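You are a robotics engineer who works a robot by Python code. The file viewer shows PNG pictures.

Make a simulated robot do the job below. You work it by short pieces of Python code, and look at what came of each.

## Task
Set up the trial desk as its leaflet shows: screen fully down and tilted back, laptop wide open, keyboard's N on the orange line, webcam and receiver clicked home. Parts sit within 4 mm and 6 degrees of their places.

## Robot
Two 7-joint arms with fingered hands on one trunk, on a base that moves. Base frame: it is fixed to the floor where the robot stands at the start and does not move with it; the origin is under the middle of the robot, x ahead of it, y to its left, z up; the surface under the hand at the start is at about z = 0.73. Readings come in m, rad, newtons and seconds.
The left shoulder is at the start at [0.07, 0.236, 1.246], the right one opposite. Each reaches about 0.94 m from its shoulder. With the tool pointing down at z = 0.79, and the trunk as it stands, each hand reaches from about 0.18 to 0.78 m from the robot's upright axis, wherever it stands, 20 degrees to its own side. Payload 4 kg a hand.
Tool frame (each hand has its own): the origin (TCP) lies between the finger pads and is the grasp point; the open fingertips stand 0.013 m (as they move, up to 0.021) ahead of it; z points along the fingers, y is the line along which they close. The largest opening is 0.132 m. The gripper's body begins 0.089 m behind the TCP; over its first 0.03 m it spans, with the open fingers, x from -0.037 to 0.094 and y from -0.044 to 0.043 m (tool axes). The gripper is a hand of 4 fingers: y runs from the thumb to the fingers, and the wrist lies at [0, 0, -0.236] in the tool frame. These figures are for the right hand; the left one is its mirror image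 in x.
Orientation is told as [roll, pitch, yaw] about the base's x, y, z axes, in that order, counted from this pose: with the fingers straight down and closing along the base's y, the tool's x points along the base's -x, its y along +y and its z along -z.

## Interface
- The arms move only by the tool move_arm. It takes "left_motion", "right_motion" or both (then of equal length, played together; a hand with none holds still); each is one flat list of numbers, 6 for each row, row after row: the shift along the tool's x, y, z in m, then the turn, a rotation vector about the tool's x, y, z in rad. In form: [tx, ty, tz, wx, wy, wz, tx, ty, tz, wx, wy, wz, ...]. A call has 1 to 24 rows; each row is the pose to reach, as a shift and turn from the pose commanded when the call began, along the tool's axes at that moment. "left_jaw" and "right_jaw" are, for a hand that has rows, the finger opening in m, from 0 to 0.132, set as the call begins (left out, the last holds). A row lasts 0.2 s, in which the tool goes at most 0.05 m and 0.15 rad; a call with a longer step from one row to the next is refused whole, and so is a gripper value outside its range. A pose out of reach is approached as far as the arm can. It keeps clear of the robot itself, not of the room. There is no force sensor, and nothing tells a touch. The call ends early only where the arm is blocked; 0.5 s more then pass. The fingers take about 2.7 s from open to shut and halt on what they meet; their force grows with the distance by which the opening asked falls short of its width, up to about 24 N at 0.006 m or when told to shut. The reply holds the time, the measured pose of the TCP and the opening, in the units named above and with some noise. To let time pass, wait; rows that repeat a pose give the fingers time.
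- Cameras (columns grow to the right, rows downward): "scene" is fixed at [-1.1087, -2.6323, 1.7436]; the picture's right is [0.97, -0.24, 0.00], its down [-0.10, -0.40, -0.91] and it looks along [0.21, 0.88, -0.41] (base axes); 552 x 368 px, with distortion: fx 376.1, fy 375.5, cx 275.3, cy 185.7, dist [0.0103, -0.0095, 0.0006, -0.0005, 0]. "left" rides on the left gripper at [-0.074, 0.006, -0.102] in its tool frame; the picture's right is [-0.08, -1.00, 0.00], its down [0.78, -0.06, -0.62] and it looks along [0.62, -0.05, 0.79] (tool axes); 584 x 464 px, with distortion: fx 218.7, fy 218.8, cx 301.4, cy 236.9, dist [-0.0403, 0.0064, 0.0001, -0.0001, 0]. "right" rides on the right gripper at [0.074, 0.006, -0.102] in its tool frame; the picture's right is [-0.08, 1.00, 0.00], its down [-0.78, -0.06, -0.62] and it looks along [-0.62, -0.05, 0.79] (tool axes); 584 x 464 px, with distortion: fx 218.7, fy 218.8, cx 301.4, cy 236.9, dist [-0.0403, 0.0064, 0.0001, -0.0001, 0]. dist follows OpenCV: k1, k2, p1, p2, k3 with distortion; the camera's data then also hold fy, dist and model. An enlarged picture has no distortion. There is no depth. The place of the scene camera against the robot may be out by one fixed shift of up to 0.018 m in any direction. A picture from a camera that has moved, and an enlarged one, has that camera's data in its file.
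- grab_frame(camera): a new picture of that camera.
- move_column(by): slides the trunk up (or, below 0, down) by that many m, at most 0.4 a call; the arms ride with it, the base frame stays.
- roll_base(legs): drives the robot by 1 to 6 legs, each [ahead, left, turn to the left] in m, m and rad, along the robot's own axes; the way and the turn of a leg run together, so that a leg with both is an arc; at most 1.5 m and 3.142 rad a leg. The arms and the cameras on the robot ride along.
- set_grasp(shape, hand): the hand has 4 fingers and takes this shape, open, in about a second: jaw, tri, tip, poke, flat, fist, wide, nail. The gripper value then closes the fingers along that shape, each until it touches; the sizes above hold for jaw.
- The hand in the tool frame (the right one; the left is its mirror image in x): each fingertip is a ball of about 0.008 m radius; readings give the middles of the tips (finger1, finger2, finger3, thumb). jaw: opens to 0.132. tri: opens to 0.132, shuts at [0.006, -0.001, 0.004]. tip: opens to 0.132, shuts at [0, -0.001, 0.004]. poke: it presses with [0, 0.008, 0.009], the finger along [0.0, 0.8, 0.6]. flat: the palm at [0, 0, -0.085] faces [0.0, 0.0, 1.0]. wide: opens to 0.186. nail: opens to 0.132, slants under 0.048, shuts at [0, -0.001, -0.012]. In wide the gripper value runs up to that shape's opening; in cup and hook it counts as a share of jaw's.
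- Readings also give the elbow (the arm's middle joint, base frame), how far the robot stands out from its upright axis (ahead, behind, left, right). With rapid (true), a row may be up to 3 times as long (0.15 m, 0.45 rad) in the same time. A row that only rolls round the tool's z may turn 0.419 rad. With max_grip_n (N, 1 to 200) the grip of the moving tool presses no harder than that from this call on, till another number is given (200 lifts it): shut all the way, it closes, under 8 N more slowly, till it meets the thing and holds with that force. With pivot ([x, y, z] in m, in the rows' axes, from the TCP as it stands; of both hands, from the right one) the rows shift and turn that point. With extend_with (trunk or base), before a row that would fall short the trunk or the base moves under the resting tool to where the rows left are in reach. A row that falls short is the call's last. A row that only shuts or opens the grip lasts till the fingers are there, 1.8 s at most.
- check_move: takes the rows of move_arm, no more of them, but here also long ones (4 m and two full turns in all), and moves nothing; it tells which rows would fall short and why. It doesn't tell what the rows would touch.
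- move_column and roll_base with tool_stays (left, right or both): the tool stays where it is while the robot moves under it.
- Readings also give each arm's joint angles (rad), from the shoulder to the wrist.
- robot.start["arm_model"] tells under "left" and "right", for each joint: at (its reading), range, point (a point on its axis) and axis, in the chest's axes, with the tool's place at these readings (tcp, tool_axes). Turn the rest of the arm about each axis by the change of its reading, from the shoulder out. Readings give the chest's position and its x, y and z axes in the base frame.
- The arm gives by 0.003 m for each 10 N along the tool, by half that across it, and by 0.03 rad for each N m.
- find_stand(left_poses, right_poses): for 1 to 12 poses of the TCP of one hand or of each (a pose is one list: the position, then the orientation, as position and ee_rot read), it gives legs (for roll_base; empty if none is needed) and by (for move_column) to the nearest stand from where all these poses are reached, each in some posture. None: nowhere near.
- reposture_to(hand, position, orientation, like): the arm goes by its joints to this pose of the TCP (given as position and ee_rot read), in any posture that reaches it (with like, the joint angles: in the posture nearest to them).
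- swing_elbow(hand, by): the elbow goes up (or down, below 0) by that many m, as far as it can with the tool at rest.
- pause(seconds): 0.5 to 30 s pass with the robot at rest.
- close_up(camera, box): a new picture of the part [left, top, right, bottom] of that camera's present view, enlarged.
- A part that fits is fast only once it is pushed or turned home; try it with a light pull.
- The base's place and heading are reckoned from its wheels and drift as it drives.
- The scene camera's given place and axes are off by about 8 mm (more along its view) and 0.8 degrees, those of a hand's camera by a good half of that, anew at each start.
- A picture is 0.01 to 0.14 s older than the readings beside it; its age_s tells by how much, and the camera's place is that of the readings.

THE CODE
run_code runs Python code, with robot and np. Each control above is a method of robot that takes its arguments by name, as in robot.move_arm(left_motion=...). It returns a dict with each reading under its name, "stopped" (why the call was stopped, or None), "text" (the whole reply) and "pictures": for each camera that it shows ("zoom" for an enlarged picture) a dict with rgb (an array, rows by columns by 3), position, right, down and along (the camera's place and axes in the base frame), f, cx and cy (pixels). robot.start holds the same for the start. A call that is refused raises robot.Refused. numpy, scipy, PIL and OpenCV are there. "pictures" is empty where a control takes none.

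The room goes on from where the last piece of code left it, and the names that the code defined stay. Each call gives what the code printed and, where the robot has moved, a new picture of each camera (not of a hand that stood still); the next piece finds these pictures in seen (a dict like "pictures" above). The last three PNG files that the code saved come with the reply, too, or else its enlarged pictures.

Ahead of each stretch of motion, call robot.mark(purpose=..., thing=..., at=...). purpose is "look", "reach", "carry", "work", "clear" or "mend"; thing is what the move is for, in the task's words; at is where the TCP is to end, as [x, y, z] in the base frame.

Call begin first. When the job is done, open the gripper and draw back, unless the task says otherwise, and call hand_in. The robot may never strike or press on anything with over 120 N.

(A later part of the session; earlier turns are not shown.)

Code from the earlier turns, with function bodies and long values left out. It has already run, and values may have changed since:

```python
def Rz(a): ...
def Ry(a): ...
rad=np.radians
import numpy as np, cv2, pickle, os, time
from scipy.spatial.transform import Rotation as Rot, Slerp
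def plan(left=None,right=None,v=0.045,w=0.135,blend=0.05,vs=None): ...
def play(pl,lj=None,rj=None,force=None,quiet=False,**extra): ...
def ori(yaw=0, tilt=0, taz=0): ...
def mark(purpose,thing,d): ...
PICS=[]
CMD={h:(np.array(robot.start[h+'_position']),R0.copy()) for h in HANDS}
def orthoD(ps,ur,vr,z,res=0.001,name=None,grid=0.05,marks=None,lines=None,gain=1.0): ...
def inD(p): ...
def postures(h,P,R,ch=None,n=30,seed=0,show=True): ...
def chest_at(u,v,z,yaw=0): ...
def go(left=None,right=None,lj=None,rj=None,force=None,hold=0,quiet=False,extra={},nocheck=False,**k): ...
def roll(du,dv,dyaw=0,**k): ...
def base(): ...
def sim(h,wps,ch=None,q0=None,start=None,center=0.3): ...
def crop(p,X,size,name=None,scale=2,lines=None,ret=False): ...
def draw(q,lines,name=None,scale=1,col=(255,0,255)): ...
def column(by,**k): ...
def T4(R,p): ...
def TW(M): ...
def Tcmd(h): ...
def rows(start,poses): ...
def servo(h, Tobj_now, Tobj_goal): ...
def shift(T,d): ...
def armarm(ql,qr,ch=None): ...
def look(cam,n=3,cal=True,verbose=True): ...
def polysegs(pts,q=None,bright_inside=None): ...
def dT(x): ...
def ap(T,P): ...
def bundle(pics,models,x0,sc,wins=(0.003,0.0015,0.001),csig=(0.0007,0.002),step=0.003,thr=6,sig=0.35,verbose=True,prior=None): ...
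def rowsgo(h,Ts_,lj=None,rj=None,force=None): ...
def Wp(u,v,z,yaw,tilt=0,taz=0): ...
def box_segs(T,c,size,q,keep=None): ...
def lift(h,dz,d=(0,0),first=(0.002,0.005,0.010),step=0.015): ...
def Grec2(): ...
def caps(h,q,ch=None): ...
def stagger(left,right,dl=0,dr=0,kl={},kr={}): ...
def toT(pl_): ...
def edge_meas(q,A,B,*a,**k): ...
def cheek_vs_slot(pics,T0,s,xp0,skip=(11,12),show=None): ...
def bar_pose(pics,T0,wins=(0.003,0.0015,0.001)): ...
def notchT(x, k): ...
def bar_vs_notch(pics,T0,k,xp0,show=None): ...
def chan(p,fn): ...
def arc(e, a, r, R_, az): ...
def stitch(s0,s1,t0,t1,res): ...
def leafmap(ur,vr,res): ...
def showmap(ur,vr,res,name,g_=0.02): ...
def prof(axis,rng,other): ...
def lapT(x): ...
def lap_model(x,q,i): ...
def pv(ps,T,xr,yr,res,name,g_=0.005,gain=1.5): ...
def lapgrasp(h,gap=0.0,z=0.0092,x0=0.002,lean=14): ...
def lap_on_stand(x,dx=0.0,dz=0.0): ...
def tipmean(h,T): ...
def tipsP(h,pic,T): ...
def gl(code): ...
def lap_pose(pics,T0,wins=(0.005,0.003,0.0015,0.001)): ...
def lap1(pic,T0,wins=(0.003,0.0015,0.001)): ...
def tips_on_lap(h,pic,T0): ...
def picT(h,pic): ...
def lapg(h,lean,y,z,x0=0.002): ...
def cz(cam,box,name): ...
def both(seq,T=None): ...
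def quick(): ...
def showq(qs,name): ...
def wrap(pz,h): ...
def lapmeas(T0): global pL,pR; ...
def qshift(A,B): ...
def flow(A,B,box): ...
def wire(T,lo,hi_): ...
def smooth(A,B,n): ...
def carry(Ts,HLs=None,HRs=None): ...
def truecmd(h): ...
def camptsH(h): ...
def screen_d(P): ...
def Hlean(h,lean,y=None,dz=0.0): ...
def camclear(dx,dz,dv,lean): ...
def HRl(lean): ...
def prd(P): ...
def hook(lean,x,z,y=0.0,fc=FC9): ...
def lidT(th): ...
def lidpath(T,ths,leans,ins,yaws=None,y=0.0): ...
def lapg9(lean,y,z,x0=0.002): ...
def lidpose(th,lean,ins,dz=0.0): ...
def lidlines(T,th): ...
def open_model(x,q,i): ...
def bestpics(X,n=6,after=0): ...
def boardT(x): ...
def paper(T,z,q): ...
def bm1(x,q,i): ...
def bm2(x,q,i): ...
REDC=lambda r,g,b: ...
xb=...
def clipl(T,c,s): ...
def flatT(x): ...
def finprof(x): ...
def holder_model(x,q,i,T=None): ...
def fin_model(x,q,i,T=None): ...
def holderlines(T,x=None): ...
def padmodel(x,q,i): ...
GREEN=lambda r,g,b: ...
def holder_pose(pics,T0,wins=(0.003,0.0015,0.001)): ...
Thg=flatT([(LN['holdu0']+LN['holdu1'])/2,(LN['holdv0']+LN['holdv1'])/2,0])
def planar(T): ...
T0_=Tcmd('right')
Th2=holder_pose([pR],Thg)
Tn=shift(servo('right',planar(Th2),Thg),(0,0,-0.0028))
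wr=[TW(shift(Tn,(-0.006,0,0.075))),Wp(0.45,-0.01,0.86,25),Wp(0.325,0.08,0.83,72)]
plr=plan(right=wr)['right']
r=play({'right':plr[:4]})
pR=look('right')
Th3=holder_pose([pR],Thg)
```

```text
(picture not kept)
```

```python
r=play({'right':plr[4:]},rj=0.105)
pR=look('right')
import linecache
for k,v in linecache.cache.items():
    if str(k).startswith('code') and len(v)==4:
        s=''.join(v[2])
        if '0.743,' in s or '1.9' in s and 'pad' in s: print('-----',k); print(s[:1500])
orthoD([pR],(0.22,0.40),(0.0,0.17),0.746,0.0003,'a.png',0.02,gain=1.2)
```

```text
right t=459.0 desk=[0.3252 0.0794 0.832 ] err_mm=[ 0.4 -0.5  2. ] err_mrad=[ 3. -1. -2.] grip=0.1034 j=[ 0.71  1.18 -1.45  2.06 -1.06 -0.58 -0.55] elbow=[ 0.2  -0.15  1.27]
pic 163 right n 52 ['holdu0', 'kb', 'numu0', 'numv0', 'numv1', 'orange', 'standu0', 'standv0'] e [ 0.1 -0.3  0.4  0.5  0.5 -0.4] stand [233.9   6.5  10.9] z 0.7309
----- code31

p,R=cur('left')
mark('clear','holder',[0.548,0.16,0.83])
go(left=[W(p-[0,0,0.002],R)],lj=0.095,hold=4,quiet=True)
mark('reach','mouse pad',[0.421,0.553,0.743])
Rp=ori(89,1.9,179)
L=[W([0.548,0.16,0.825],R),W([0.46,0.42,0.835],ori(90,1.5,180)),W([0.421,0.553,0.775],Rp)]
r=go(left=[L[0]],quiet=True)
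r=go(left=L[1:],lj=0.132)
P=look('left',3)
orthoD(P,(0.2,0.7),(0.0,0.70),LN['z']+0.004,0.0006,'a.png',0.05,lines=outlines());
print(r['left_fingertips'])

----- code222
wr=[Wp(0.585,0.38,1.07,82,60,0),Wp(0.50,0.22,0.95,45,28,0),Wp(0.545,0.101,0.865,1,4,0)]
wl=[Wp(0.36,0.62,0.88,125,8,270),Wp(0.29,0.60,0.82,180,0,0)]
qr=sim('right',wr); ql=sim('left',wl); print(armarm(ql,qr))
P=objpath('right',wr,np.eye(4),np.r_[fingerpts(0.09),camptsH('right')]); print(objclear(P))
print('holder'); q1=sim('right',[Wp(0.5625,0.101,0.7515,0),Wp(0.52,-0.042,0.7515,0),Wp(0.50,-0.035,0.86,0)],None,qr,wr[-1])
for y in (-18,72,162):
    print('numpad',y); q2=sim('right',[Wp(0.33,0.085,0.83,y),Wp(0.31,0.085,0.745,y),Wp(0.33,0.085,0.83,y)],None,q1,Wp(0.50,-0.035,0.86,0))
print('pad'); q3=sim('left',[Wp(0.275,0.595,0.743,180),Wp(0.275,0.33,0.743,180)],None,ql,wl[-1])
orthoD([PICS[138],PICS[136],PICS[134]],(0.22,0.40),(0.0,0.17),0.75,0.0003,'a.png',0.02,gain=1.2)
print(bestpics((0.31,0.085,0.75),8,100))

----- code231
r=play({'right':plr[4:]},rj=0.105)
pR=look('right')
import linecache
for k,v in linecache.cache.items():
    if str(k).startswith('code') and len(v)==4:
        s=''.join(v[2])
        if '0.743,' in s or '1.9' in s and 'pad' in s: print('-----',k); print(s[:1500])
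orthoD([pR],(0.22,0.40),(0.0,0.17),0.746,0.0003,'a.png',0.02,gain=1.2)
at 459 s; pictures: scene, right, z.png, a.png
```

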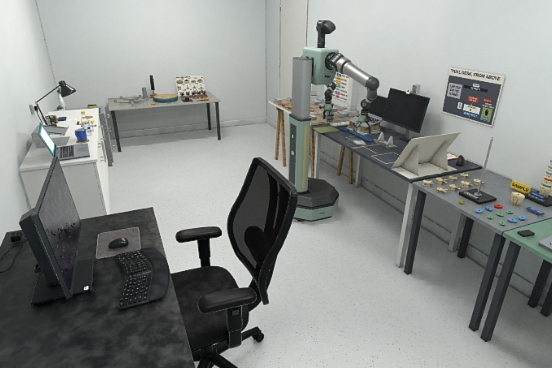

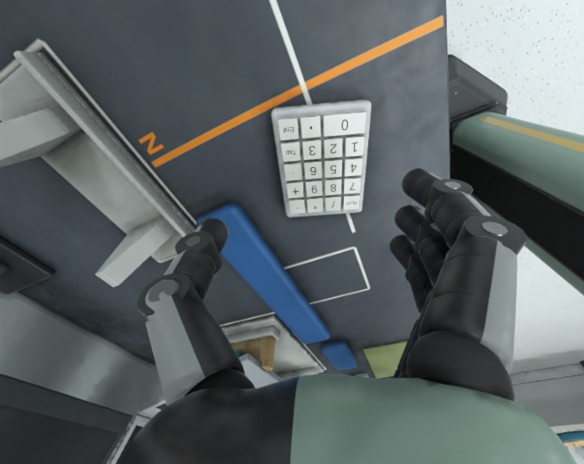

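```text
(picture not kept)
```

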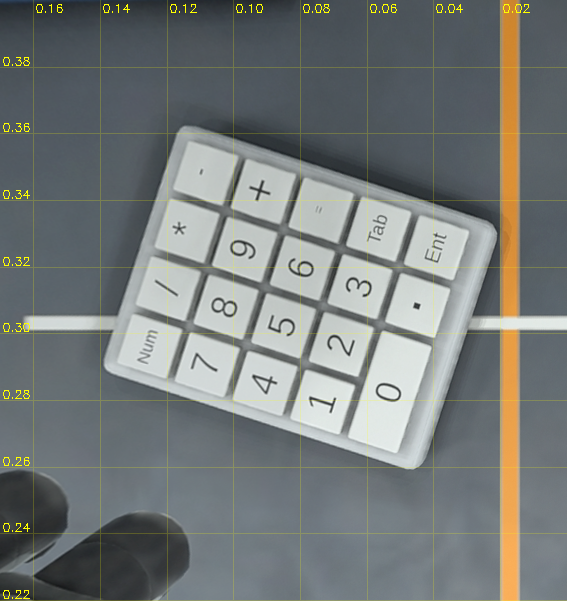

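```python
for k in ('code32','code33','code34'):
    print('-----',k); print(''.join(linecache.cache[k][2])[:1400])
def rbox(x,q,i,T=None):   # pose x,y,yaw; size a,b,h ; silhouette without the rounded corners
    T=flatT(x) if T is None else T; out=[]
    for A,B,s in box_segs(T,(0,0,x[5]/2),(x[3],x[4],x[5]),q):
        L=np.linalg.norm(B-A)
        if L>0.03: d=(B-A)/L; out.append((A+0.007*d,B-0.007*d,s))
    return out
xn,_=bundle([pR,PICS[154],PICS[111]],[(rbox,None)],[0.311,0.080,rad(72),0.10,0.078,0.013],[0.001,0.001,0.005,0.001,0.001,0.001],wins=(0.004,0.002,0.001))
crop(pR,(0.311,0.08,0.74),0.16,'a.png',800,lines=wire(flatT(xn),(-xn[3]/2,-xn[4]/2,0),(xn[3]/2,xn[4]/2,xn[5])))
```

```text
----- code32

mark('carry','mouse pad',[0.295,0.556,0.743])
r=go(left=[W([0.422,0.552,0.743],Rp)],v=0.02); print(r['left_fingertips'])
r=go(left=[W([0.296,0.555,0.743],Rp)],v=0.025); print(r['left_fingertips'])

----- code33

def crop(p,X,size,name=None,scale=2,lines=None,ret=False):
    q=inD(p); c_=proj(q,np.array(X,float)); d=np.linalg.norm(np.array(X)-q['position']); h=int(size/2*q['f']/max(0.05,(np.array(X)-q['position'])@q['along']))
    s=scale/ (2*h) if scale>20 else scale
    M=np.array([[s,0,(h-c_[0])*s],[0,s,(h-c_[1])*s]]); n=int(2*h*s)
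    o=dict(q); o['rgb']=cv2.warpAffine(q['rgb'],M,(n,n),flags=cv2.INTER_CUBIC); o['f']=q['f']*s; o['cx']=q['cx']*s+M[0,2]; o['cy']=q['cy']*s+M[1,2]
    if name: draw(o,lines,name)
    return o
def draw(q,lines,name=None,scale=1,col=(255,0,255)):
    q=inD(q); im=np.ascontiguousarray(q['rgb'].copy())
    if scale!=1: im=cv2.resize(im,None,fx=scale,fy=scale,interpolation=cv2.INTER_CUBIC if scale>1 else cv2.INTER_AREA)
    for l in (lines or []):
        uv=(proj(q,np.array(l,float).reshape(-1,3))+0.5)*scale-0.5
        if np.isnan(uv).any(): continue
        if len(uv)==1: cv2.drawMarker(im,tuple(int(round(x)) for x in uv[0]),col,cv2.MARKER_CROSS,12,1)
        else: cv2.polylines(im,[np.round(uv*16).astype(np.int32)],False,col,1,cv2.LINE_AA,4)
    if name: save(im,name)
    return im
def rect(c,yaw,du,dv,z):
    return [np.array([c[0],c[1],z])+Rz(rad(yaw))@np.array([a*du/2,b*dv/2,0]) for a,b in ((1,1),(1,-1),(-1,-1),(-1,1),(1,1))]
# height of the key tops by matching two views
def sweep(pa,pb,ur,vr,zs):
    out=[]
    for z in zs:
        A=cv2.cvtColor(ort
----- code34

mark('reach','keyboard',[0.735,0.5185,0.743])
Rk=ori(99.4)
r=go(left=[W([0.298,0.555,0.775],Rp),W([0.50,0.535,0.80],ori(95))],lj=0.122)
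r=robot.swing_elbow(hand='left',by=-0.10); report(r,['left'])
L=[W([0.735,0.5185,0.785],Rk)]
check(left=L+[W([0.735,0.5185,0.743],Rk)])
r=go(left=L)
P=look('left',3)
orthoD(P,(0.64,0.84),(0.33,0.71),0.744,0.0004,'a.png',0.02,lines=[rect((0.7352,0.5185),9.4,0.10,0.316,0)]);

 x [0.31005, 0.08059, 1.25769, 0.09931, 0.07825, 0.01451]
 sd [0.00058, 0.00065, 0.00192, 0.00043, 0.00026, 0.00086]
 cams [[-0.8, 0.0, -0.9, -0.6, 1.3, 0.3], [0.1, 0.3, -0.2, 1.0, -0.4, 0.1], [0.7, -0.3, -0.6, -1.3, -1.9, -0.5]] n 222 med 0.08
at 459 s; pictures: a.png
```

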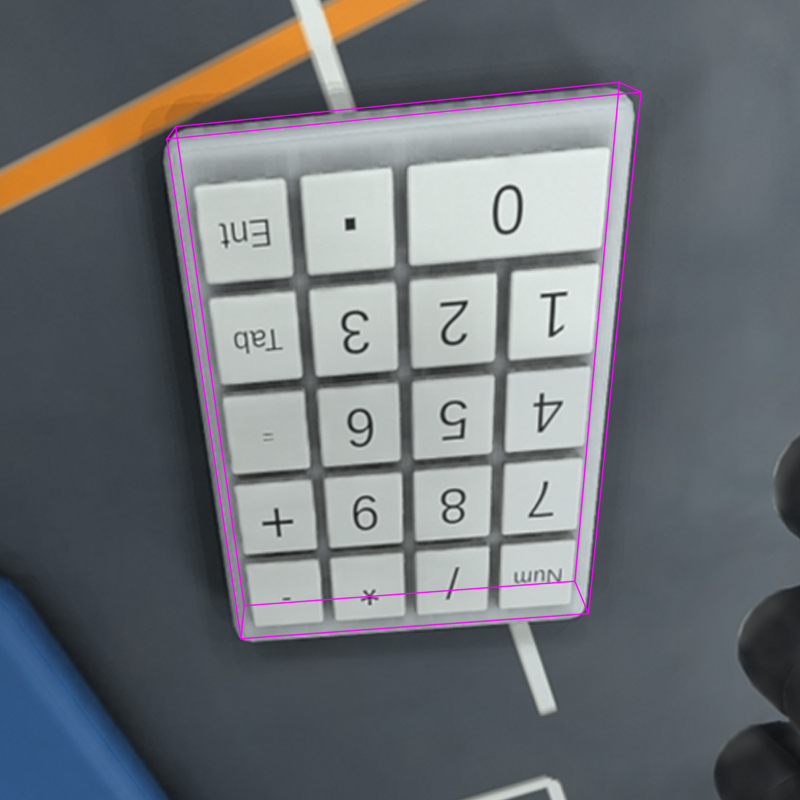

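```python
NUM=np.array([0.100,0.079,0.014])
Tn0=flatT(xn); Hn=T4(ori(0,0,0),np.array([0,0.001,0.0135]))
c_=Tcmd('right')[:3,3]-picT('right',pR)[:3,3]; print(c_)
Tg=shift(Tn0@Hn,c_*[0.7,0.7,0.5])
Tc_=T4(ori(178.5,1.0,268.5),np.array([0.270,0.5985,0.744]))
mark('reach','numpad',Tg[:3,3])
r=go(left=[TW(shift(Tc_,(0.003,0.0005,0.025))),TW(Tc_)],right=[TW(shift(Tg,(0.002,0,0.03))),TW(Tg)],v=0.03)
r=rowsgo('right',[Tg]*5,rj=0.06,force=18); print(r['right_fingertips'],r['left_fingertips'])
pL=look('left'); pR=look('right')
```

```text
[-0.0002 -0.0002 -0.0034]
left t=460.1 desk=[0.2689 0.5959 0.7473] err_mm=[-0.5 -2.8  3.3] err_mrad=[-16.  -3.   3.] grip=0.0840 j=[ 0.85  0.82 -1.96  1.94 -0.75 -0.73  0.86] elbow=[0.28 0.87 1.21]
right t=460.1 desk=[0.3106 0.0794 0.7427] err_mm=[ 1.9 -1.   0.4] err_mrad=[ 2.  3. -1.] grip=0.1034 j=[ 0.6   1.07 -1.54  1.82 -0.78 -0.59 -0.76] elbow=[ 0.2  -0.13  1.23]
right t=461.6 desk=[0.3079 0.0807 0.7441] err_mm=[-1.  -0.3  1.8] err_mrad=[ 3. 10. -2.] grip=0.0732 j=[ 0.6   1.07 -1.54  1.83 -0.79 -0.59 -0.76] elbow=[ 0.2  -0.13  1.23]
[[0.0224, 0.043, 0.0042], [0.0007, 0.0435, 0.0052], [-0.0232, 0.0426, 0.0044], [0.0002, -0.0487, 0.0041]] [[-0.0235, 0.0512, 0.0055], [-0.0008, 0.0513, 0.0045], [0.0232, 0.0506, 0.0048], [0.0006, -0.0519, 0.0043]]
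pic 164 left n 6 ['standu0', 'standv1'] e [ 0.2 -0.1  1.   0.2  0.7  0.2] stand [234.    6.4  10.9] z 0.7309
pic 165 right n 38 ['holdu0', 'kb', 'numu0', 'numv0', 'numv1', 'orange', 'standv0'] e [-0.6  0.7  0.4 -0.4 -0.5  0.2] stand [233.9   6.5  10.9] z 0.7309
at 462 s; pictures: scene, right, left, z.png
```

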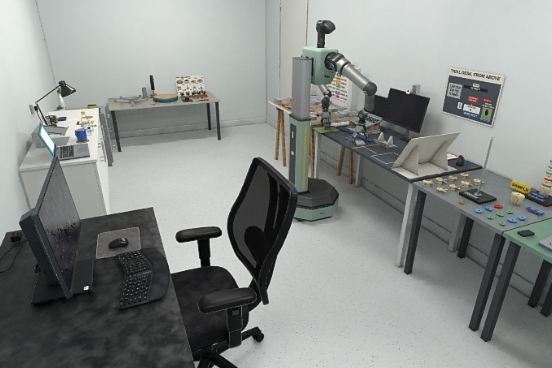

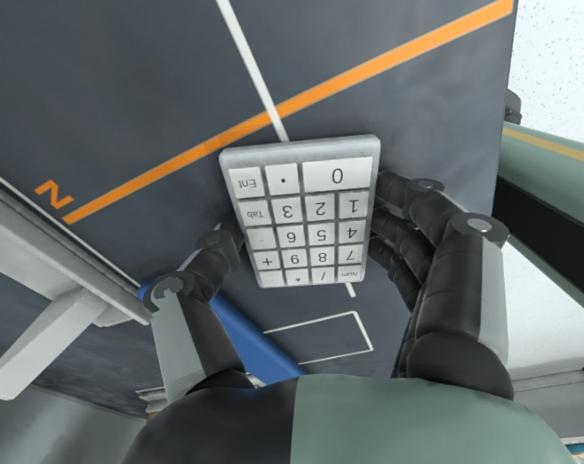

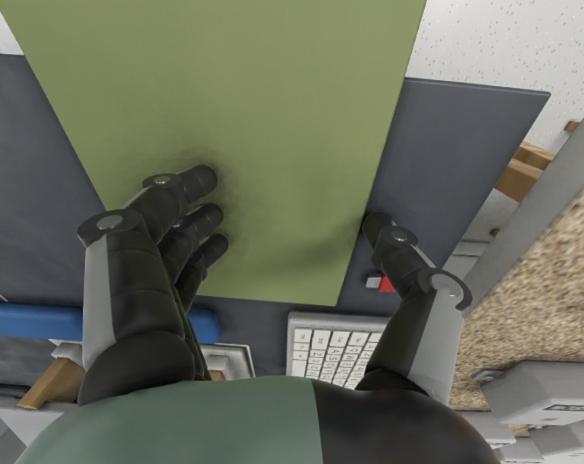

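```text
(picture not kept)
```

```python
def flat_pose(pics,T0,size,ch=None,wins=(0.003,0.0015,0.001),free=False,verbose=True):
    xs=np.r_[0,0,0,size]
    pr=(lambda x:np.r_[x[2]/0.003,x[3:5]/0.05]) if free else (lambda x:np.r_[x[2]/0.0004,x[3:5]/0.002])
    x,E=bundle(pics,[(lambda x,q,i:rbox(xs,q,i,T0@dT(x)),ch)],np.zeros(6),[0.001]*3+[0.005]*3,wins=wins,csig=(0.0002,0.0005),prior=pr,verbose=False)
    T=T0@dT(x)
    if verbose: print('  pose',np.round(T[:3,3],4),np.round(np.degrees(Rot.from_matrix(T[:3,:3]).as_euler('xyz')),2))
    return T
Tn1=flat_pose([pR],Tn0,NUM); Hnum=np.linalg.inv(picT('right',pR))@Tn1
up=lift('right',0.02)
sv=CMD['right']; CMD['right']=TW(up[-1]); wr=[Wp(0.345,0.09,0.83,60),Wp(0.43,0.12,0.86,0)]; p2=plan(right=wr)['right']; qr=sim('right',wr); CMD['right']=sv
plr=[TW(T) for T in up]+p2
Tl1=shift(Tcmd('left'),(0.006,-0.275,0.001)); Tl1[:3,:3]=Rz(rad(1.5))@Tl1[:3,:3]
pll=[TW(T) for T in smooth(Tcmd('left'),Tl1,len(plr))]; ql=sim('left',[TW(Tl1)]); print(len(plr),armarm(ql,qr))
mark('carry','mouse pad',Tl1[:3,3])
c=robot.check_move(left_motion=rows(CMD['left'],pll),right_motion=rows(CMD['right'],plr)); print(c['text'][:100])
```

```text
pose [0.3125 0.0819 0.7298] [-0.01 -0.05 72.37]
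  worst 0.0000 minmargin 0.28 [ 1.08  0.94 -1.64  1.85 -1.18 -0.4   0.84] elbow [ 0.29 -0.1   1.28] j5 [0.45 0.1  1.17]
  clearance {'desk': (0.113, 'hand')}
  worst 0.0000 minmargin 0.23 [ 0.64  0.05 -1.62  1.42 -1.24 -0.89  1.22] elbow [0.29 0.62 1.11] j5 [0.33 0.35 1.03]
  clearance {'desk': (0.095, 'hand')}
16 (0.15, 'hand', 'cam')
every row is in reach
left fingertips at the last pose, as now bent (base frame): [[0.189, 0.335, 0.
at 462 s; pictures: scene
```

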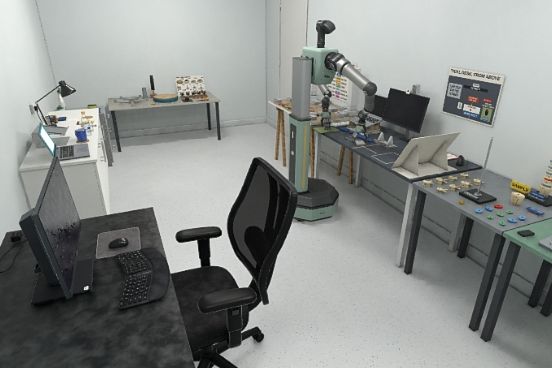

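```python
r=play({'left':pll,'right':plr}); print(r['right_fingertips'])
pL=look('left'); pR=look('right')
PAD=np.array([0.20,0.17,0.004])
Tp1=flat_pose([pL],flatT([0.268,0.280,0]),PAD,GREEN,wins=(0.008,0.004,0.001))
orthoD([pL],(0.14,0.48),(0.15,0.45),0.7345,0.0004,'b.png',0.02,gain=1.2,lines=[ap(Tp1,np.array([(-1,-1,0),(1,-1,0),(1,1,0),(-1,1,0),(-1,-1,0)])*PAD/2)])
```

```text
left t=465.3 desk=[0.2739 0.3237 0.7481] err_mm=[-2.  -0.3  3.1] err_mrad=[-12.   1.  -4.] grip=0.0847 j=[ 0.76  0.03 -1.78  1.48 -1.19 -0.77  1.36] elbow=[0.32 0.61 1.13]
right t=465.3 desk=[0.4301 0.12   0.8608] err_mm=[0.1 0.1 0.8] err_mrad=[ 2.  4. -2.] grip=0.0727 j=[ 0.92  0.95 -1.41  1.86 -1.29 -0.46  0.81] elbow=[ 0.27 -0.11  1.25]
[[0.023, 0.0414, 0.0047], [0.0006, 0.0418, 0.0054], [-0.0232, 0.0426, 0.0044], [-0.0001, -0.05, 0.0038]]
pic 166 left n 10 ['holdu0', 'kb', 'numv1', 'orange', 'standu0'] e [-0.4  0.2  1.1  0.7  0.2 -0.3] stand [233.9   6.4  10.9] z 0.7309
pic 167 right n 35 ['holdu0', 'kb', 'numv0', 'numv1', 'orange', 'padu1', 'padv1', 'standu0'] e [-0.6 -1.2  4.6  0.6 -0.1  0.6] stand [233.8   6.3  11. ] z 0.7309
  pose [0.2709 0.2843 0.7305] [-0.    0.   -0.81]
at 465 s; pictures: scene, right, left, z.png, b.png
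```

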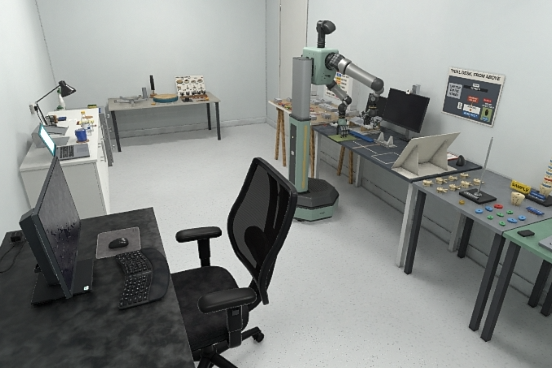

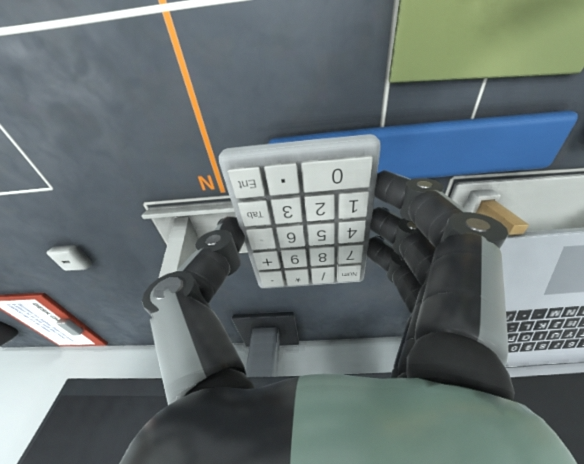

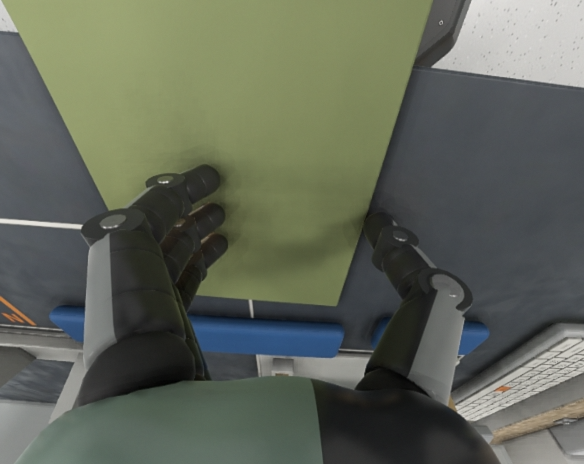

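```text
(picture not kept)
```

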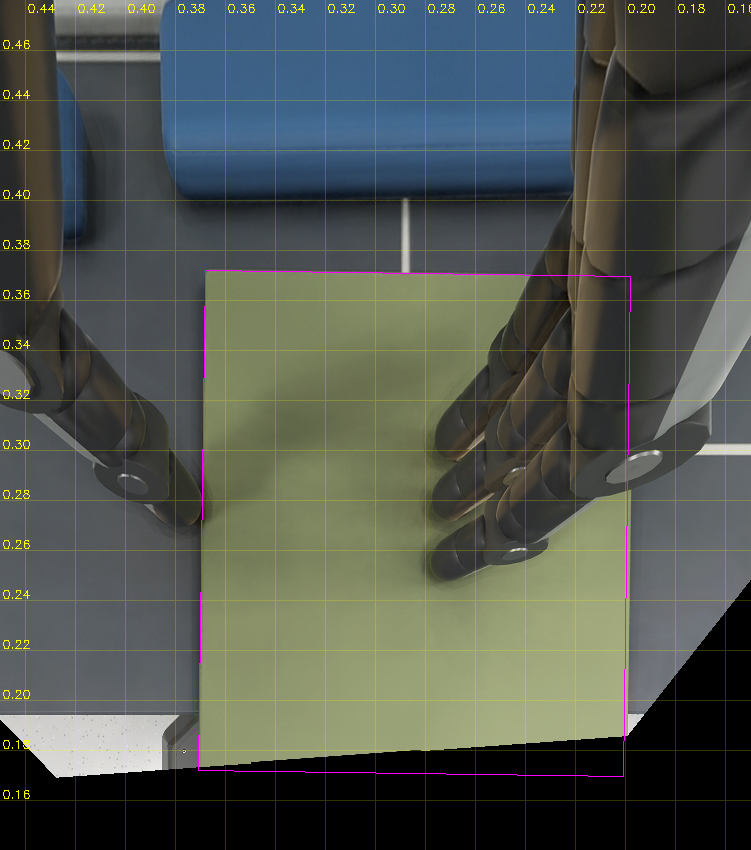

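```python
mark('carry','mouse pad',(0.296,-0.222,0.745))
r=roll(0.02,-0.545); print(r['stopped'])
for h in ('left','right'): CMD[h]=truecmd(h)
pL=look('left'); pR=look('right'); print(base())
```

```text
left t=469.2 desk=[ 0.2889 -0.2147  0.7477] err_mm=[0. 0. 0.] err_mrad=[0. 0. 0.] grip=0.0857 j=[ 0.76  0.03 -1.79  1.48 -1.19 -0.78  1.37] elbow=[0.34 0.08 1.13]
right t=469.2 desk=[ 0.4434 -0.4181  0.8599] err_mm=[0. 0. 0.] err_mrad=[0. 0. 0.] grip=0.0727 j=[ 0.92  0.95 -1.4   1.86 -1.29 -0.46  0.81] elbow=[ 0.29 -0.64  1.25]
base [ 0.0329 -0.1427  0.    ] 0.18166774484882547
None
pic 168 left n 33 ['holdu0', 'kb', 'orange', 'padu0', 'padu1', 'padv0', 'padv1', 'standv0'] e [ 0.5 -1.4 -0.   0.  -0.  -0.6] stand [239.    0.3   9.6] z 0.7309
pic 169 right n 17 ['holdv0', 'padu1', 'padv0', 'padv1'] e [ 0.1 -0.3  0.1 -0.4 -0.5 -0.4] stand [239.4   0.4  10.1] z 0.7309
(array([ 0.038 , -0.1434]), np.float64(-0.1395411530912308))
at 469 s; pictures: scene, right, left, z.png
```

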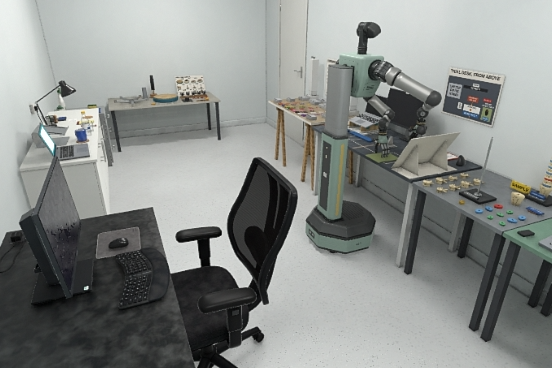

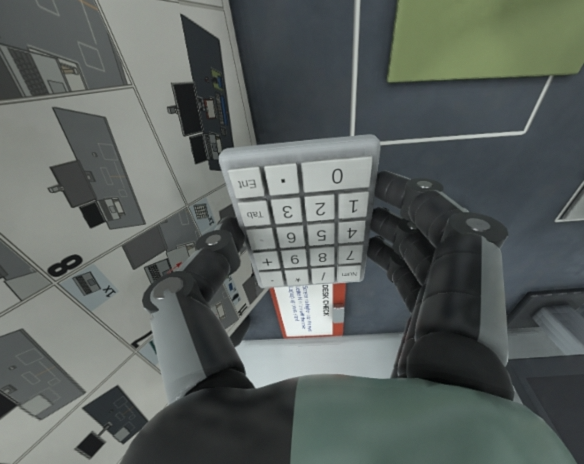

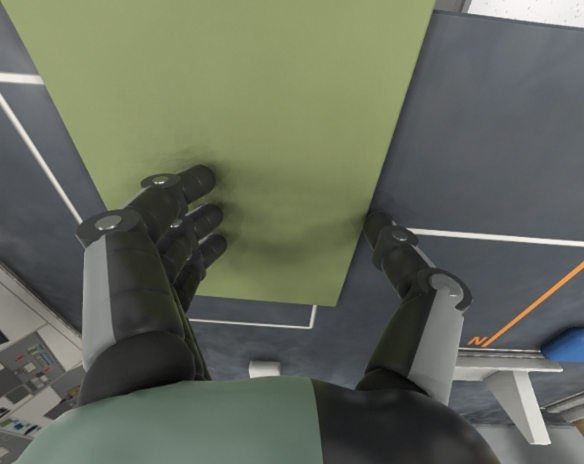

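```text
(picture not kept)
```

```python
Tp1=flat_pose([pL,pR],flatT([0.291,-0.255,-0.02]),PAD,GREEN,wins=(0.008,0.004,0.001))
bx,by=base()[0]; CZ=1.236; ch=chest_at(bx,by,CZ)
Tl1=shift(Tcmd('left'),(0,-0.02,0))
wl=[TW(shift(Tl1,(0,0,0.05))),Wp(0.36,-0.10,0.90,150),Wp(0.425,0.03,0.97,92)]
sv=CMD['left']; CMD['left']=TW(Tl1); ql=sim('left',wl); CMD['left']=sv
wr=[Wp(0.52,-0.365,0.915,0)]; qr=sim('right',wr)
Tb0=boardT(xb)
def Gclip(lean=6,z=0.0215): return T4(ori(-90,lean,180),np.array([0.0515,0,z]))
Tgb=Tb0@Gclip(); print(np.round(Tgb,3))
q1=sim('right',[Wp(0.52,-0.365,0.745,0),Wp(0.53,-0.365,0.80,0),TW(shift(Tgb,(-0.03,0,0.045))),TW(Tgb)],ch,qr,Wp(0.52,-0.365,0.765,0))
LB=rad(25)
def board_on(Th,dn=0.0,ds=0.0,lean=LB):
    # board frame: x up the slope, z toward the robot; bottom back edge at the fins' toe
    R_=Ry(-(np.pi/2-lean)); return Th@T4(R_,np.array([-0.0252,0,0.004]))@shift(np.eye(4),(0.0625+ds,0,dn))
Tbh=board_on(Th3); print(np.round(Tbh,3)); Tgh=Tbh@Gclip(); print(np.round(Tgh,3))
for vb in (0.0,0.06,0.10):
    print('base v',vb); o=postures('right',*TW(Tgh),chest_at(bx,vb,CZ))
```

```text
pose [ 0.2891 -0.2558  0.7308] [ 0.02  0.02 -1.45]
  worst 0.0000 minmargin 0.18 [ 1.61  0.7  -2.    2.17 -1.21 -0.2  -0.1 ] elbow [0.39 0.29 1.39] j5 [0.44 0.03 1.28]
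  clearance {'desk': (0.099, 'hand')}
  worst 0.0000 minmargin 0.22 [ 1.41  0.72 -1.86  1.74 -1.21 -0.18  1.  ] elbow [ 0.38 -0.59  1.33] j5 [ 0.53 -0.37  1.23]
  clearance {}
[[-1.     0.    -0.     0.723]
 [ 0.     0.995 -0.105 -0.384]
 [ 0.    -0.105 -0.995  0.752]
 [ 0.     0.     0.     1.   ]]
  worst 0.0000 minmargin 0.20 [ 1.39  0.03 -2.36  0.39 -1.09  0.53  0.58] elbow [ 0.44 -0.37  1.15] j5 [ 0.7  -0.32  1.05]
  clearance {'screen': (0.066, 'fore'), 'wall': (0.05, 'box'), 'desk': (0.096, 'hand')}
[[ 0.432  0.001 -0.902  0.516]
 [ 0.002  1.     0.002  0.018]
 [ 0.902 -0.003  0.432  0.791]
 [ 0.     0.     0.     1.   ]]
[[ 0.001  0.524  0.851  0.519]
 [ 1.     0.002 -0.002  0.018]
 [-0.003  0.851 -0.524  0.847]
 [ 0.     0.     0.     1.   ]]
base v 0.0
   [ 1.06  0.32 -1.86  2.03 -0.33 -1.72  2.17] margin 0.29 elbow [ 0.4  -0.32  1.06] j5 [ 0.35 -0.05  1.  ]
   [-0.19 -0.14 -0.92  1.97  1.15 -0.56 -0.54] margin 0.26 elbow [ 0.06 -0.16  0.9 ] j5 [0.24 0.04 0.98]
base v 0.06
   [-0.22 -0.01 -0.83  2.1   1.08 -0.64 -0.5 ] margin 0.39 elbow [ 0.05 -0.15  0.89] j5 [0.24 0.04 0.97]
   [ 1.16  0.46 -1.96  2.14 -0.38 -1.67  2.29] margin 0.34 elbow [ 0.4  -0.31  1.1 ] j5 [ 0.35 -0.04  1.01]
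base v 0.1
   [-0.27  0.07 -0.75  2.17  0.98 -0.69 -0.45] margin 0.34 elbow [ 0.04 -0.14  0.89] j5 [0.24 0.04 0.96]
   [ 1.25  0.54 -2.05  2.2  -0.46 -1.63  2.44] margin 0.31 elbow [ 0.4  -0.29  1.13] j5 [ 0.35 -0.03  1.02]
at 469 s; pictures: none, as the robot has not moved
```

```python
wl=[TW(shift(Tl1,(0,0,0.05))),Wp(0.36,-0.10,0.905,150),Wp(0.42,0.03,0.985,92)]
p1=[TW(T) for T in smooth(Tcmd('left'),Tl1,3)]
sv=CMD['left']; CMD['left']=TW(Tl1); p2=plan(left=wl)['left']; sim('left',wl); CMD['left']=sv
plr=plan(right=[Wp(0.52,-0.365,0.925,0)])['right']; pll=p1+p2
plr=[TW(T) for T in smooth(Tcmd('right'),T4(ori(0,0,0),np.array([0.52,-0.365,0.925])),len(pll))]
mark('carry','numpad',(0.52,-0.365,0.745))
r=play({'left':pll,'right':plr}); print(r['stopped'])
r=column(-0.16)
pR=look('right')
Tn1=flat_pose([pR],picT('right',pR)@Hnum,NUM,free=True); print(np.round(picT('right',pR)[:3,3],4),np.round(Tcmd('right')[:3,3],4))
```

```text
worst 0.0000 minmargin 0.18 [ 1.66  0.7  -2.01  2.21 -1.22 -0.17 -0.06] elbow [0.39 0.29 1.4 ] j5 [0.43 0.03 1.3 ]
  clearance {'desk': (0.099, 'hand')}
left t=473.8 desk=[0.4201 0.0298 0.9844] err_mm=[ 0.2 -0.2 -0.6] err_mrad=[ 1. -1. -3.] grip=0.0841 j=[ 1.73  0.68 -2.07  2.24 -1.18 -0.15 -0.03] elbow=[0.39 0.29 1.41]
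right t=473.8 desk=[ 0.5207 -0.3661  0.9254] err_mm=[ 0.9 -0.9  0.4] err_mrad=[ 3.  2. -6.] grip=0.0726 j=[ 1.38  0.75 -1.76  1.78 -1.28 -0.2   1.02] elbow=[ 0.37 -0.59  1.33]
None
left t=476.2 desk=[0.4198 0.029  0.825 ] err_mm=[ 0.1 -1.   0. ] err_mrad=[ 1. -1. -3.] grip=0.0841 j=[ 1.73  0.68 -2.07  2.25 -1.18 -0.15 -0.02] elbow=[0.39 0.28 1.25]
right t=476.2 desk=[ 0.52   -0.3654  0.7657] err_mm=[ 0.1 -0.4  0.7] err_mrad=[ 3.  2. -6.] grip=0.0726 j=[ 1.39  0.75 -1.77  1.79 -1.28 -0.2   1.02] elbow=[ 0.38 -0.59  1.16]
chest z 1.2199
pic 170 right n 8 ['padu1', 'padv0'] e [ 0.2  0.1  0.7 -0.3  0.3 -0. ] stand [239.    0.7  10.1] z 0.7309
  pose [ 0.522  -0.3677  0.7516] [-0.6  -0.05  0.01]
[ 0.5194 -0.3643  0.7672] [ 0.5199 -0.3647  0.765 ]
at 476 s; pictures: scene, right, left, z.png
```

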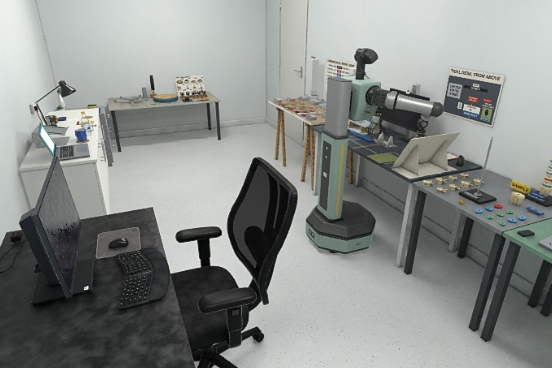

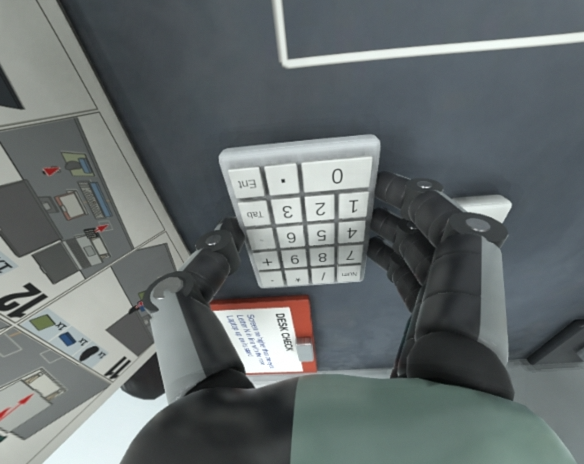

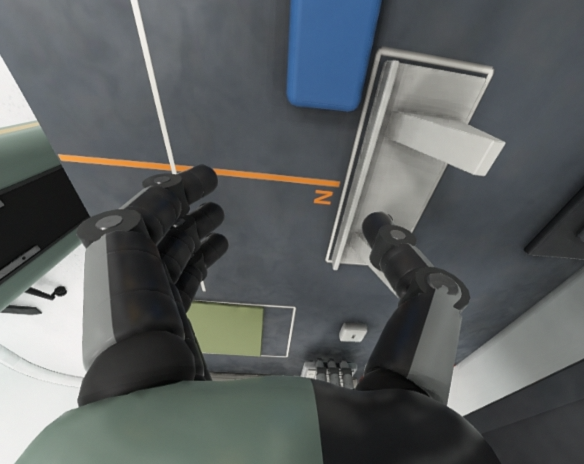

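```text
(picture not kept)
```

```python
T0_=Tcmd('right'); Td=shift(T0_,(0,0,-0.0215))
r=rowsgo('right',[shift(T0_,(0,0,-0.010)),shift(T0_,(0,0,-0.018)),Td])
mark('clear','numpad',shift(Td,(0,0,0.05))[:3,3])
r=rowsgo('right',[Td]*2,rj=0.10,force=200)
Thv=shift(Tgb,(-0.012,0,0.045))
mark('reach','board',Tgb[:3,3])
wr=[TW(shift(Td,(0.002,0,0.05))),TW(Thv)]; plr=plan(right=wr)['right']; sim('right',wr)
r=play({'right':plr[:2]}); r=play({'right':plr[2:]},rj=0.046)
pR=look('right')
def board_pose(pics,T0,free=False,wins=(0.004,0.002,0.001)):
    def m(x,q,i):
        T=T0@dT(x); z=0.0082; P=np.array([(-0.0539,-0.085,z),(0.0413,-0.085,z),(0.0413,-0.028,z),(0.0413,0.028,z),(0.0413,0.085,z),(-0.0539,0.085,z),(-0.0539,-0.085,z)])
        s=polysegs(ap(T,P),q,True); return s[:2]+s[3:]
    pr=(lambda x:np.r_[x[:3]/0.01,x[3:]/0.2]) if free else (lambda x:np.r_[x[2]/0.0005,x[3:5]/0.002])
    x,E=bundle(pics,[(m,None)],np.zeros(6),[0.001]*3+[0.005]*3,wins=wins,csig=(0.0002,0.0005),prior=pr,verbose=False)
    T=T0@dT(x); print('  board',np.round(T[:3,3],4),np.round(np.degrees(Rot.from_matrix(T[:3,:3]).as_euler('xyz')),2)); return T
def boardlines(T): return clipl(T,(0.0512,0,0.014),(0.02,0.048,0.012))+clipl(T,(0,0,0.004),(0.125,0.19,0.008))+[ap(T,np.array([(-0.0539,-0.085,0.0082),(0.0413,-0.085,0.0082),(0.0413,0.085,0.0082),(-0.0539,0.085,0.0082),(-0.0539,-0.085,0.0082)]))]
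Tb1=board_pose([pR],Tb0); draw(inD(pR),boardlines(Tb1),'a.png')
```

```text
right t=477.2 desk=[ 0.5195 -0.3643  0.744 ] err_mm=[-0.5  0.3  0.5] err_mrad=[ 8.  2. -6.] grip=0.0726 j=[ 1.35  0.74 -1.78  1.75 -1.24 -0.22  0.99] elbow=[ 0.37 -0.59  1.15]
right t=479.3 desk=[ 0.5196 -0.3644  0.7444] err_mm=[-0.4  0.2  0.9] err_mrad=[ 1. -2.  4.] grip=0.1010 j=[ 1.35  0.74 -1.78  1.75 -1.24 -0.22  0.98] elbow=[ 0.38 -0.59  1.15]
  worst 0.0000 minmargin 0.19 [ 1.52  0.23 -2.01  0.74 -1.28  0.2   0.55] elbow [ 0.45 -0.43  1.19] j5 [ 0.7  -0.34  1.11]
  clearance {'screen': (0.085, 'wrist'), 'leaflet': (0.118, 'upper'), 'wall': (0.062, 'box'), 'desk': (0.094, 'hand')}
right t=480.2 desk=[ 0.5255 -0.3653  0.7809] err_mm=[ 1.2 -0.   0.1] err_mrad=[1. 0. 4.] grip=0.0904 j=[ 1.46  0.74 -1.82  1.8  -1.27 -0.15  1.03] elbow=[ 0.38 -0.59  1.18]
right t=482.5 desk=[ 0.7113 -0.3848  0.7962] err_mm=[ 0.8 -0.8 -0.8] err_mrad=[1. 2. 3.] grip=0.0457 j=[ 1.55  0.25 -2.06  0.8  -1.24  0.24  0.6 ] elbow=[ 0.45 -0.44  1.2 ]
pic 171 right n 0 [] e [0. 0. 0. 0. 0. 0.] stand [239.    0.7  10.1] z 0.7309
  board [ 0.7236 -0.4343  0.7308] [-0.13 -0.07 90.09]
at 483 s; pictures: scene, right, z.png, a.png
```

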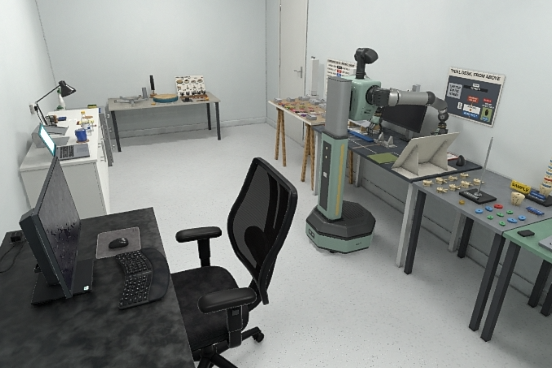

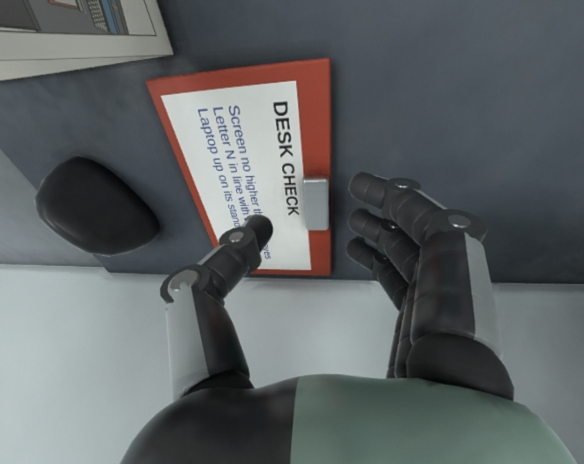

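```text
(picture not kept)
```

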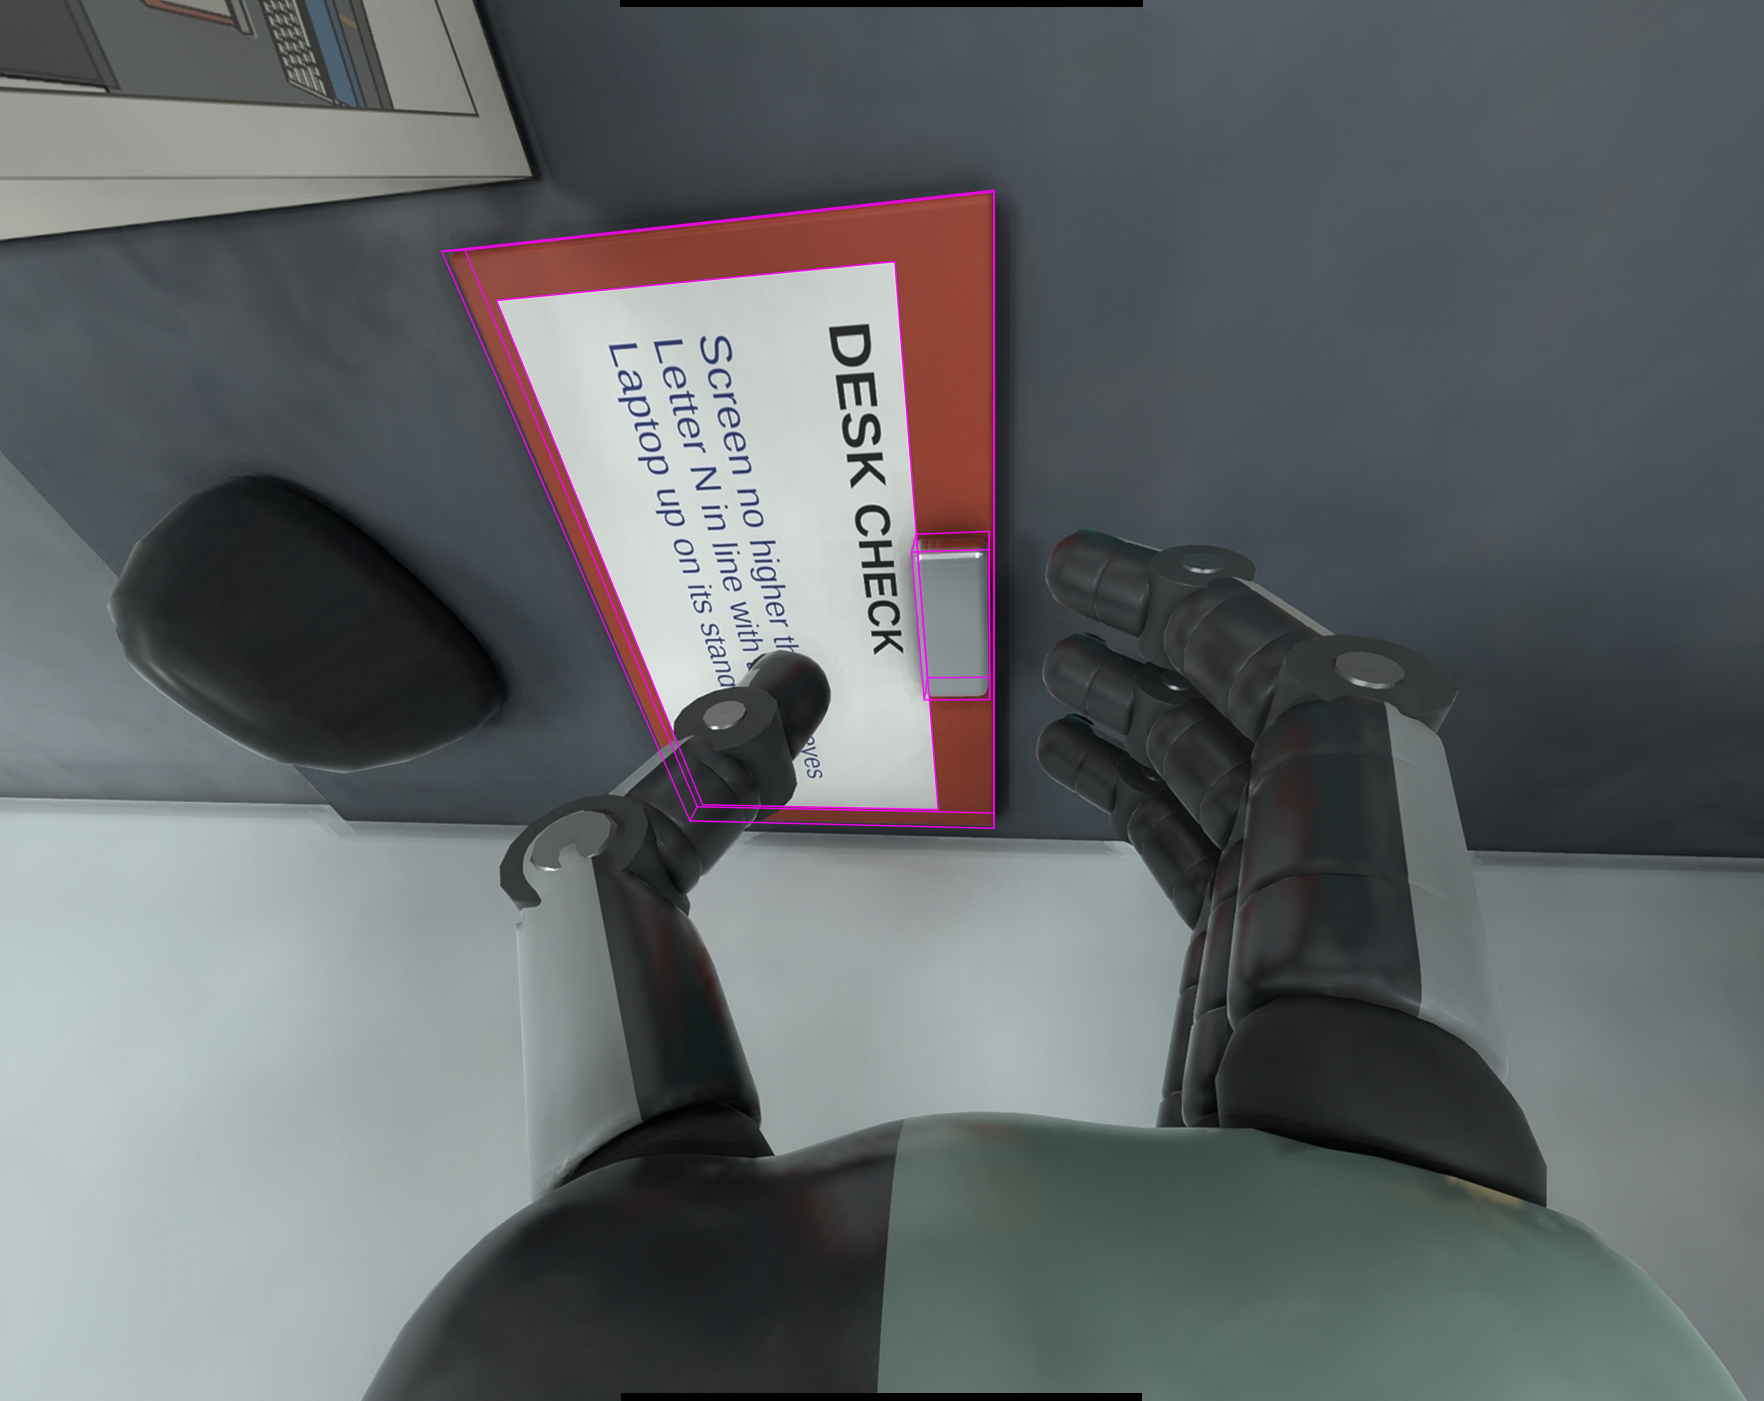

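```python
Tb1=board_pose([pR],Tb1,free=True)
Tb1p=planar(Tb1); Tb1p[2,3]=Tb1[2,3]
c_=Tcmd('right')[:3,3]-picT('right',pR)[:3,3]; print(c_)
Gb=Gclip(6,0.0188); Gb[0,3]=0.0522
Tg=shift(Tb1p@Gb,c_*0.7)
r=rowsgo('right',smooth(Tcmd('right'),Tg,5))
pR=look('right'); Tb2=board_pose([pR],Tb1,free=True); print(np.round(ap(np.linalg.inv(Tb2)@picT('right',pR),np.array(pR['tips'])),4))
```

```text
board [ 0.7237 -0.4343  0.7309] [-0.18 -0.07 90.1 ]
[-0.0004 -0.0003 -0.0015]
right t=484.0 desk=[ 0.7255 -0.3826  0.7494] err_mm=[2.2 0.3 0.8] err_mrad=[-1.  2.  3.] grip=0.0457 j=[ 1.42  0.08 -2.18  0.46 -1.17  0.38  0.51] elbow=[ 0.45 -0.38  1.15]
pic 172 right n 0 [] e [0. 0. 0. 0. 0. 0.] stand [239.    0.7  10.1] z 0.7309
  board [ 0.7233 -0.4349  0.7304] [-0.06 -0.12 89.99]
[[ 0.0838  0.0213  0.0122]
 [ 0.084  -0.0007  0.0114]
 [ 0.0841 -0.0241  0.011 ]
 [ 0.0202 -0.0015  0.0186]]
at 484 s; pictures: scene, right, z.png
```

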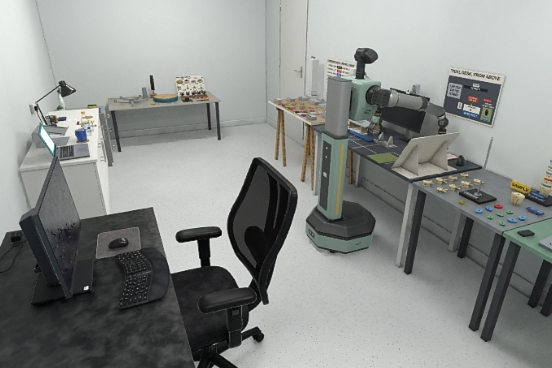

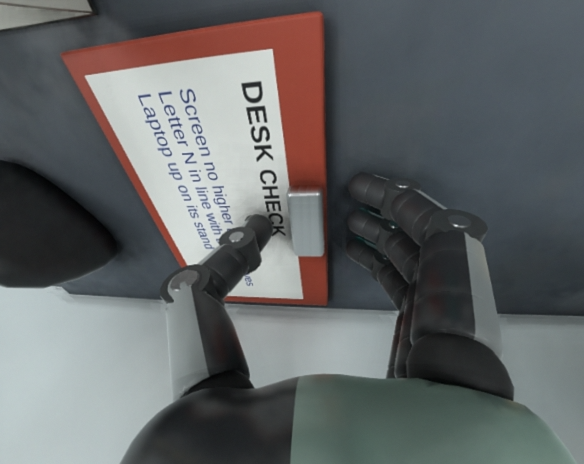

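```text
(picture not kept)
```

```python
r=rowsgo('right',[shift(Tg,(-0.001,0,0))]*6,rj=0.0,force=20); print(r['right_fingertips'])
pR=look('right'); Tb3=board_pose([pR],Tb2,free=True); print(np.round(ap(np.linalg.inv(Tb3)@picT('right',pR),np.array(pR['tips'])),4))
cz('right',[220,150,420,300],'c.png');
```

```text
right t=485.7 desk=[ 0.7241 -0.3826  0.7512] err_mm=[1.8 0.1 2.6] err_mrad=[-3.  1. -1.] grip=0.0155 j=[ 1.43  0.09 -2.17  0.48 -1.18  0.36  0.51] elbow=[ 0.45 -0.39  1.15]
[[0.0231, 0.0163, 0.0065], [0.0004, 0.0151, 0.006], [-0.0231, 0.0154, 0.0047], [0.0, -0.0197, 0.0039]]
pic 173 right n 0 [] e [0. 0. 0. 0. 0. 0.] stand [239.    0.7  10.1] z 0.7309
  board [ 0.7231 -0.434   0.7305] [-0.07 -0.05 90.04]
[[ 0.0689  0.0234  0.0132]
 [ 0.0678  0.0007  0.0137]
 [ 0.0682 -0.0228  0.0149]
 [ 0.0334  0.0003  0.0196]]
at 486 s; pictures: scene, right, z.png, c.png
```

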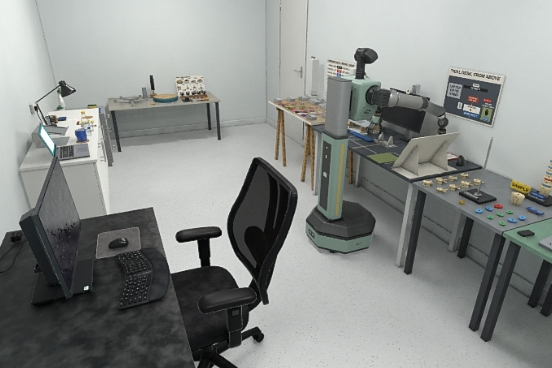

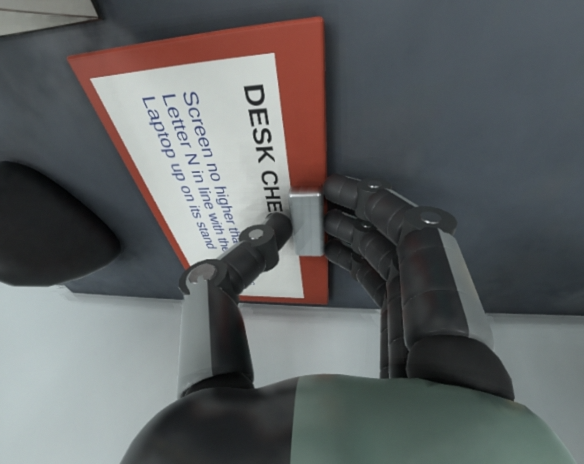

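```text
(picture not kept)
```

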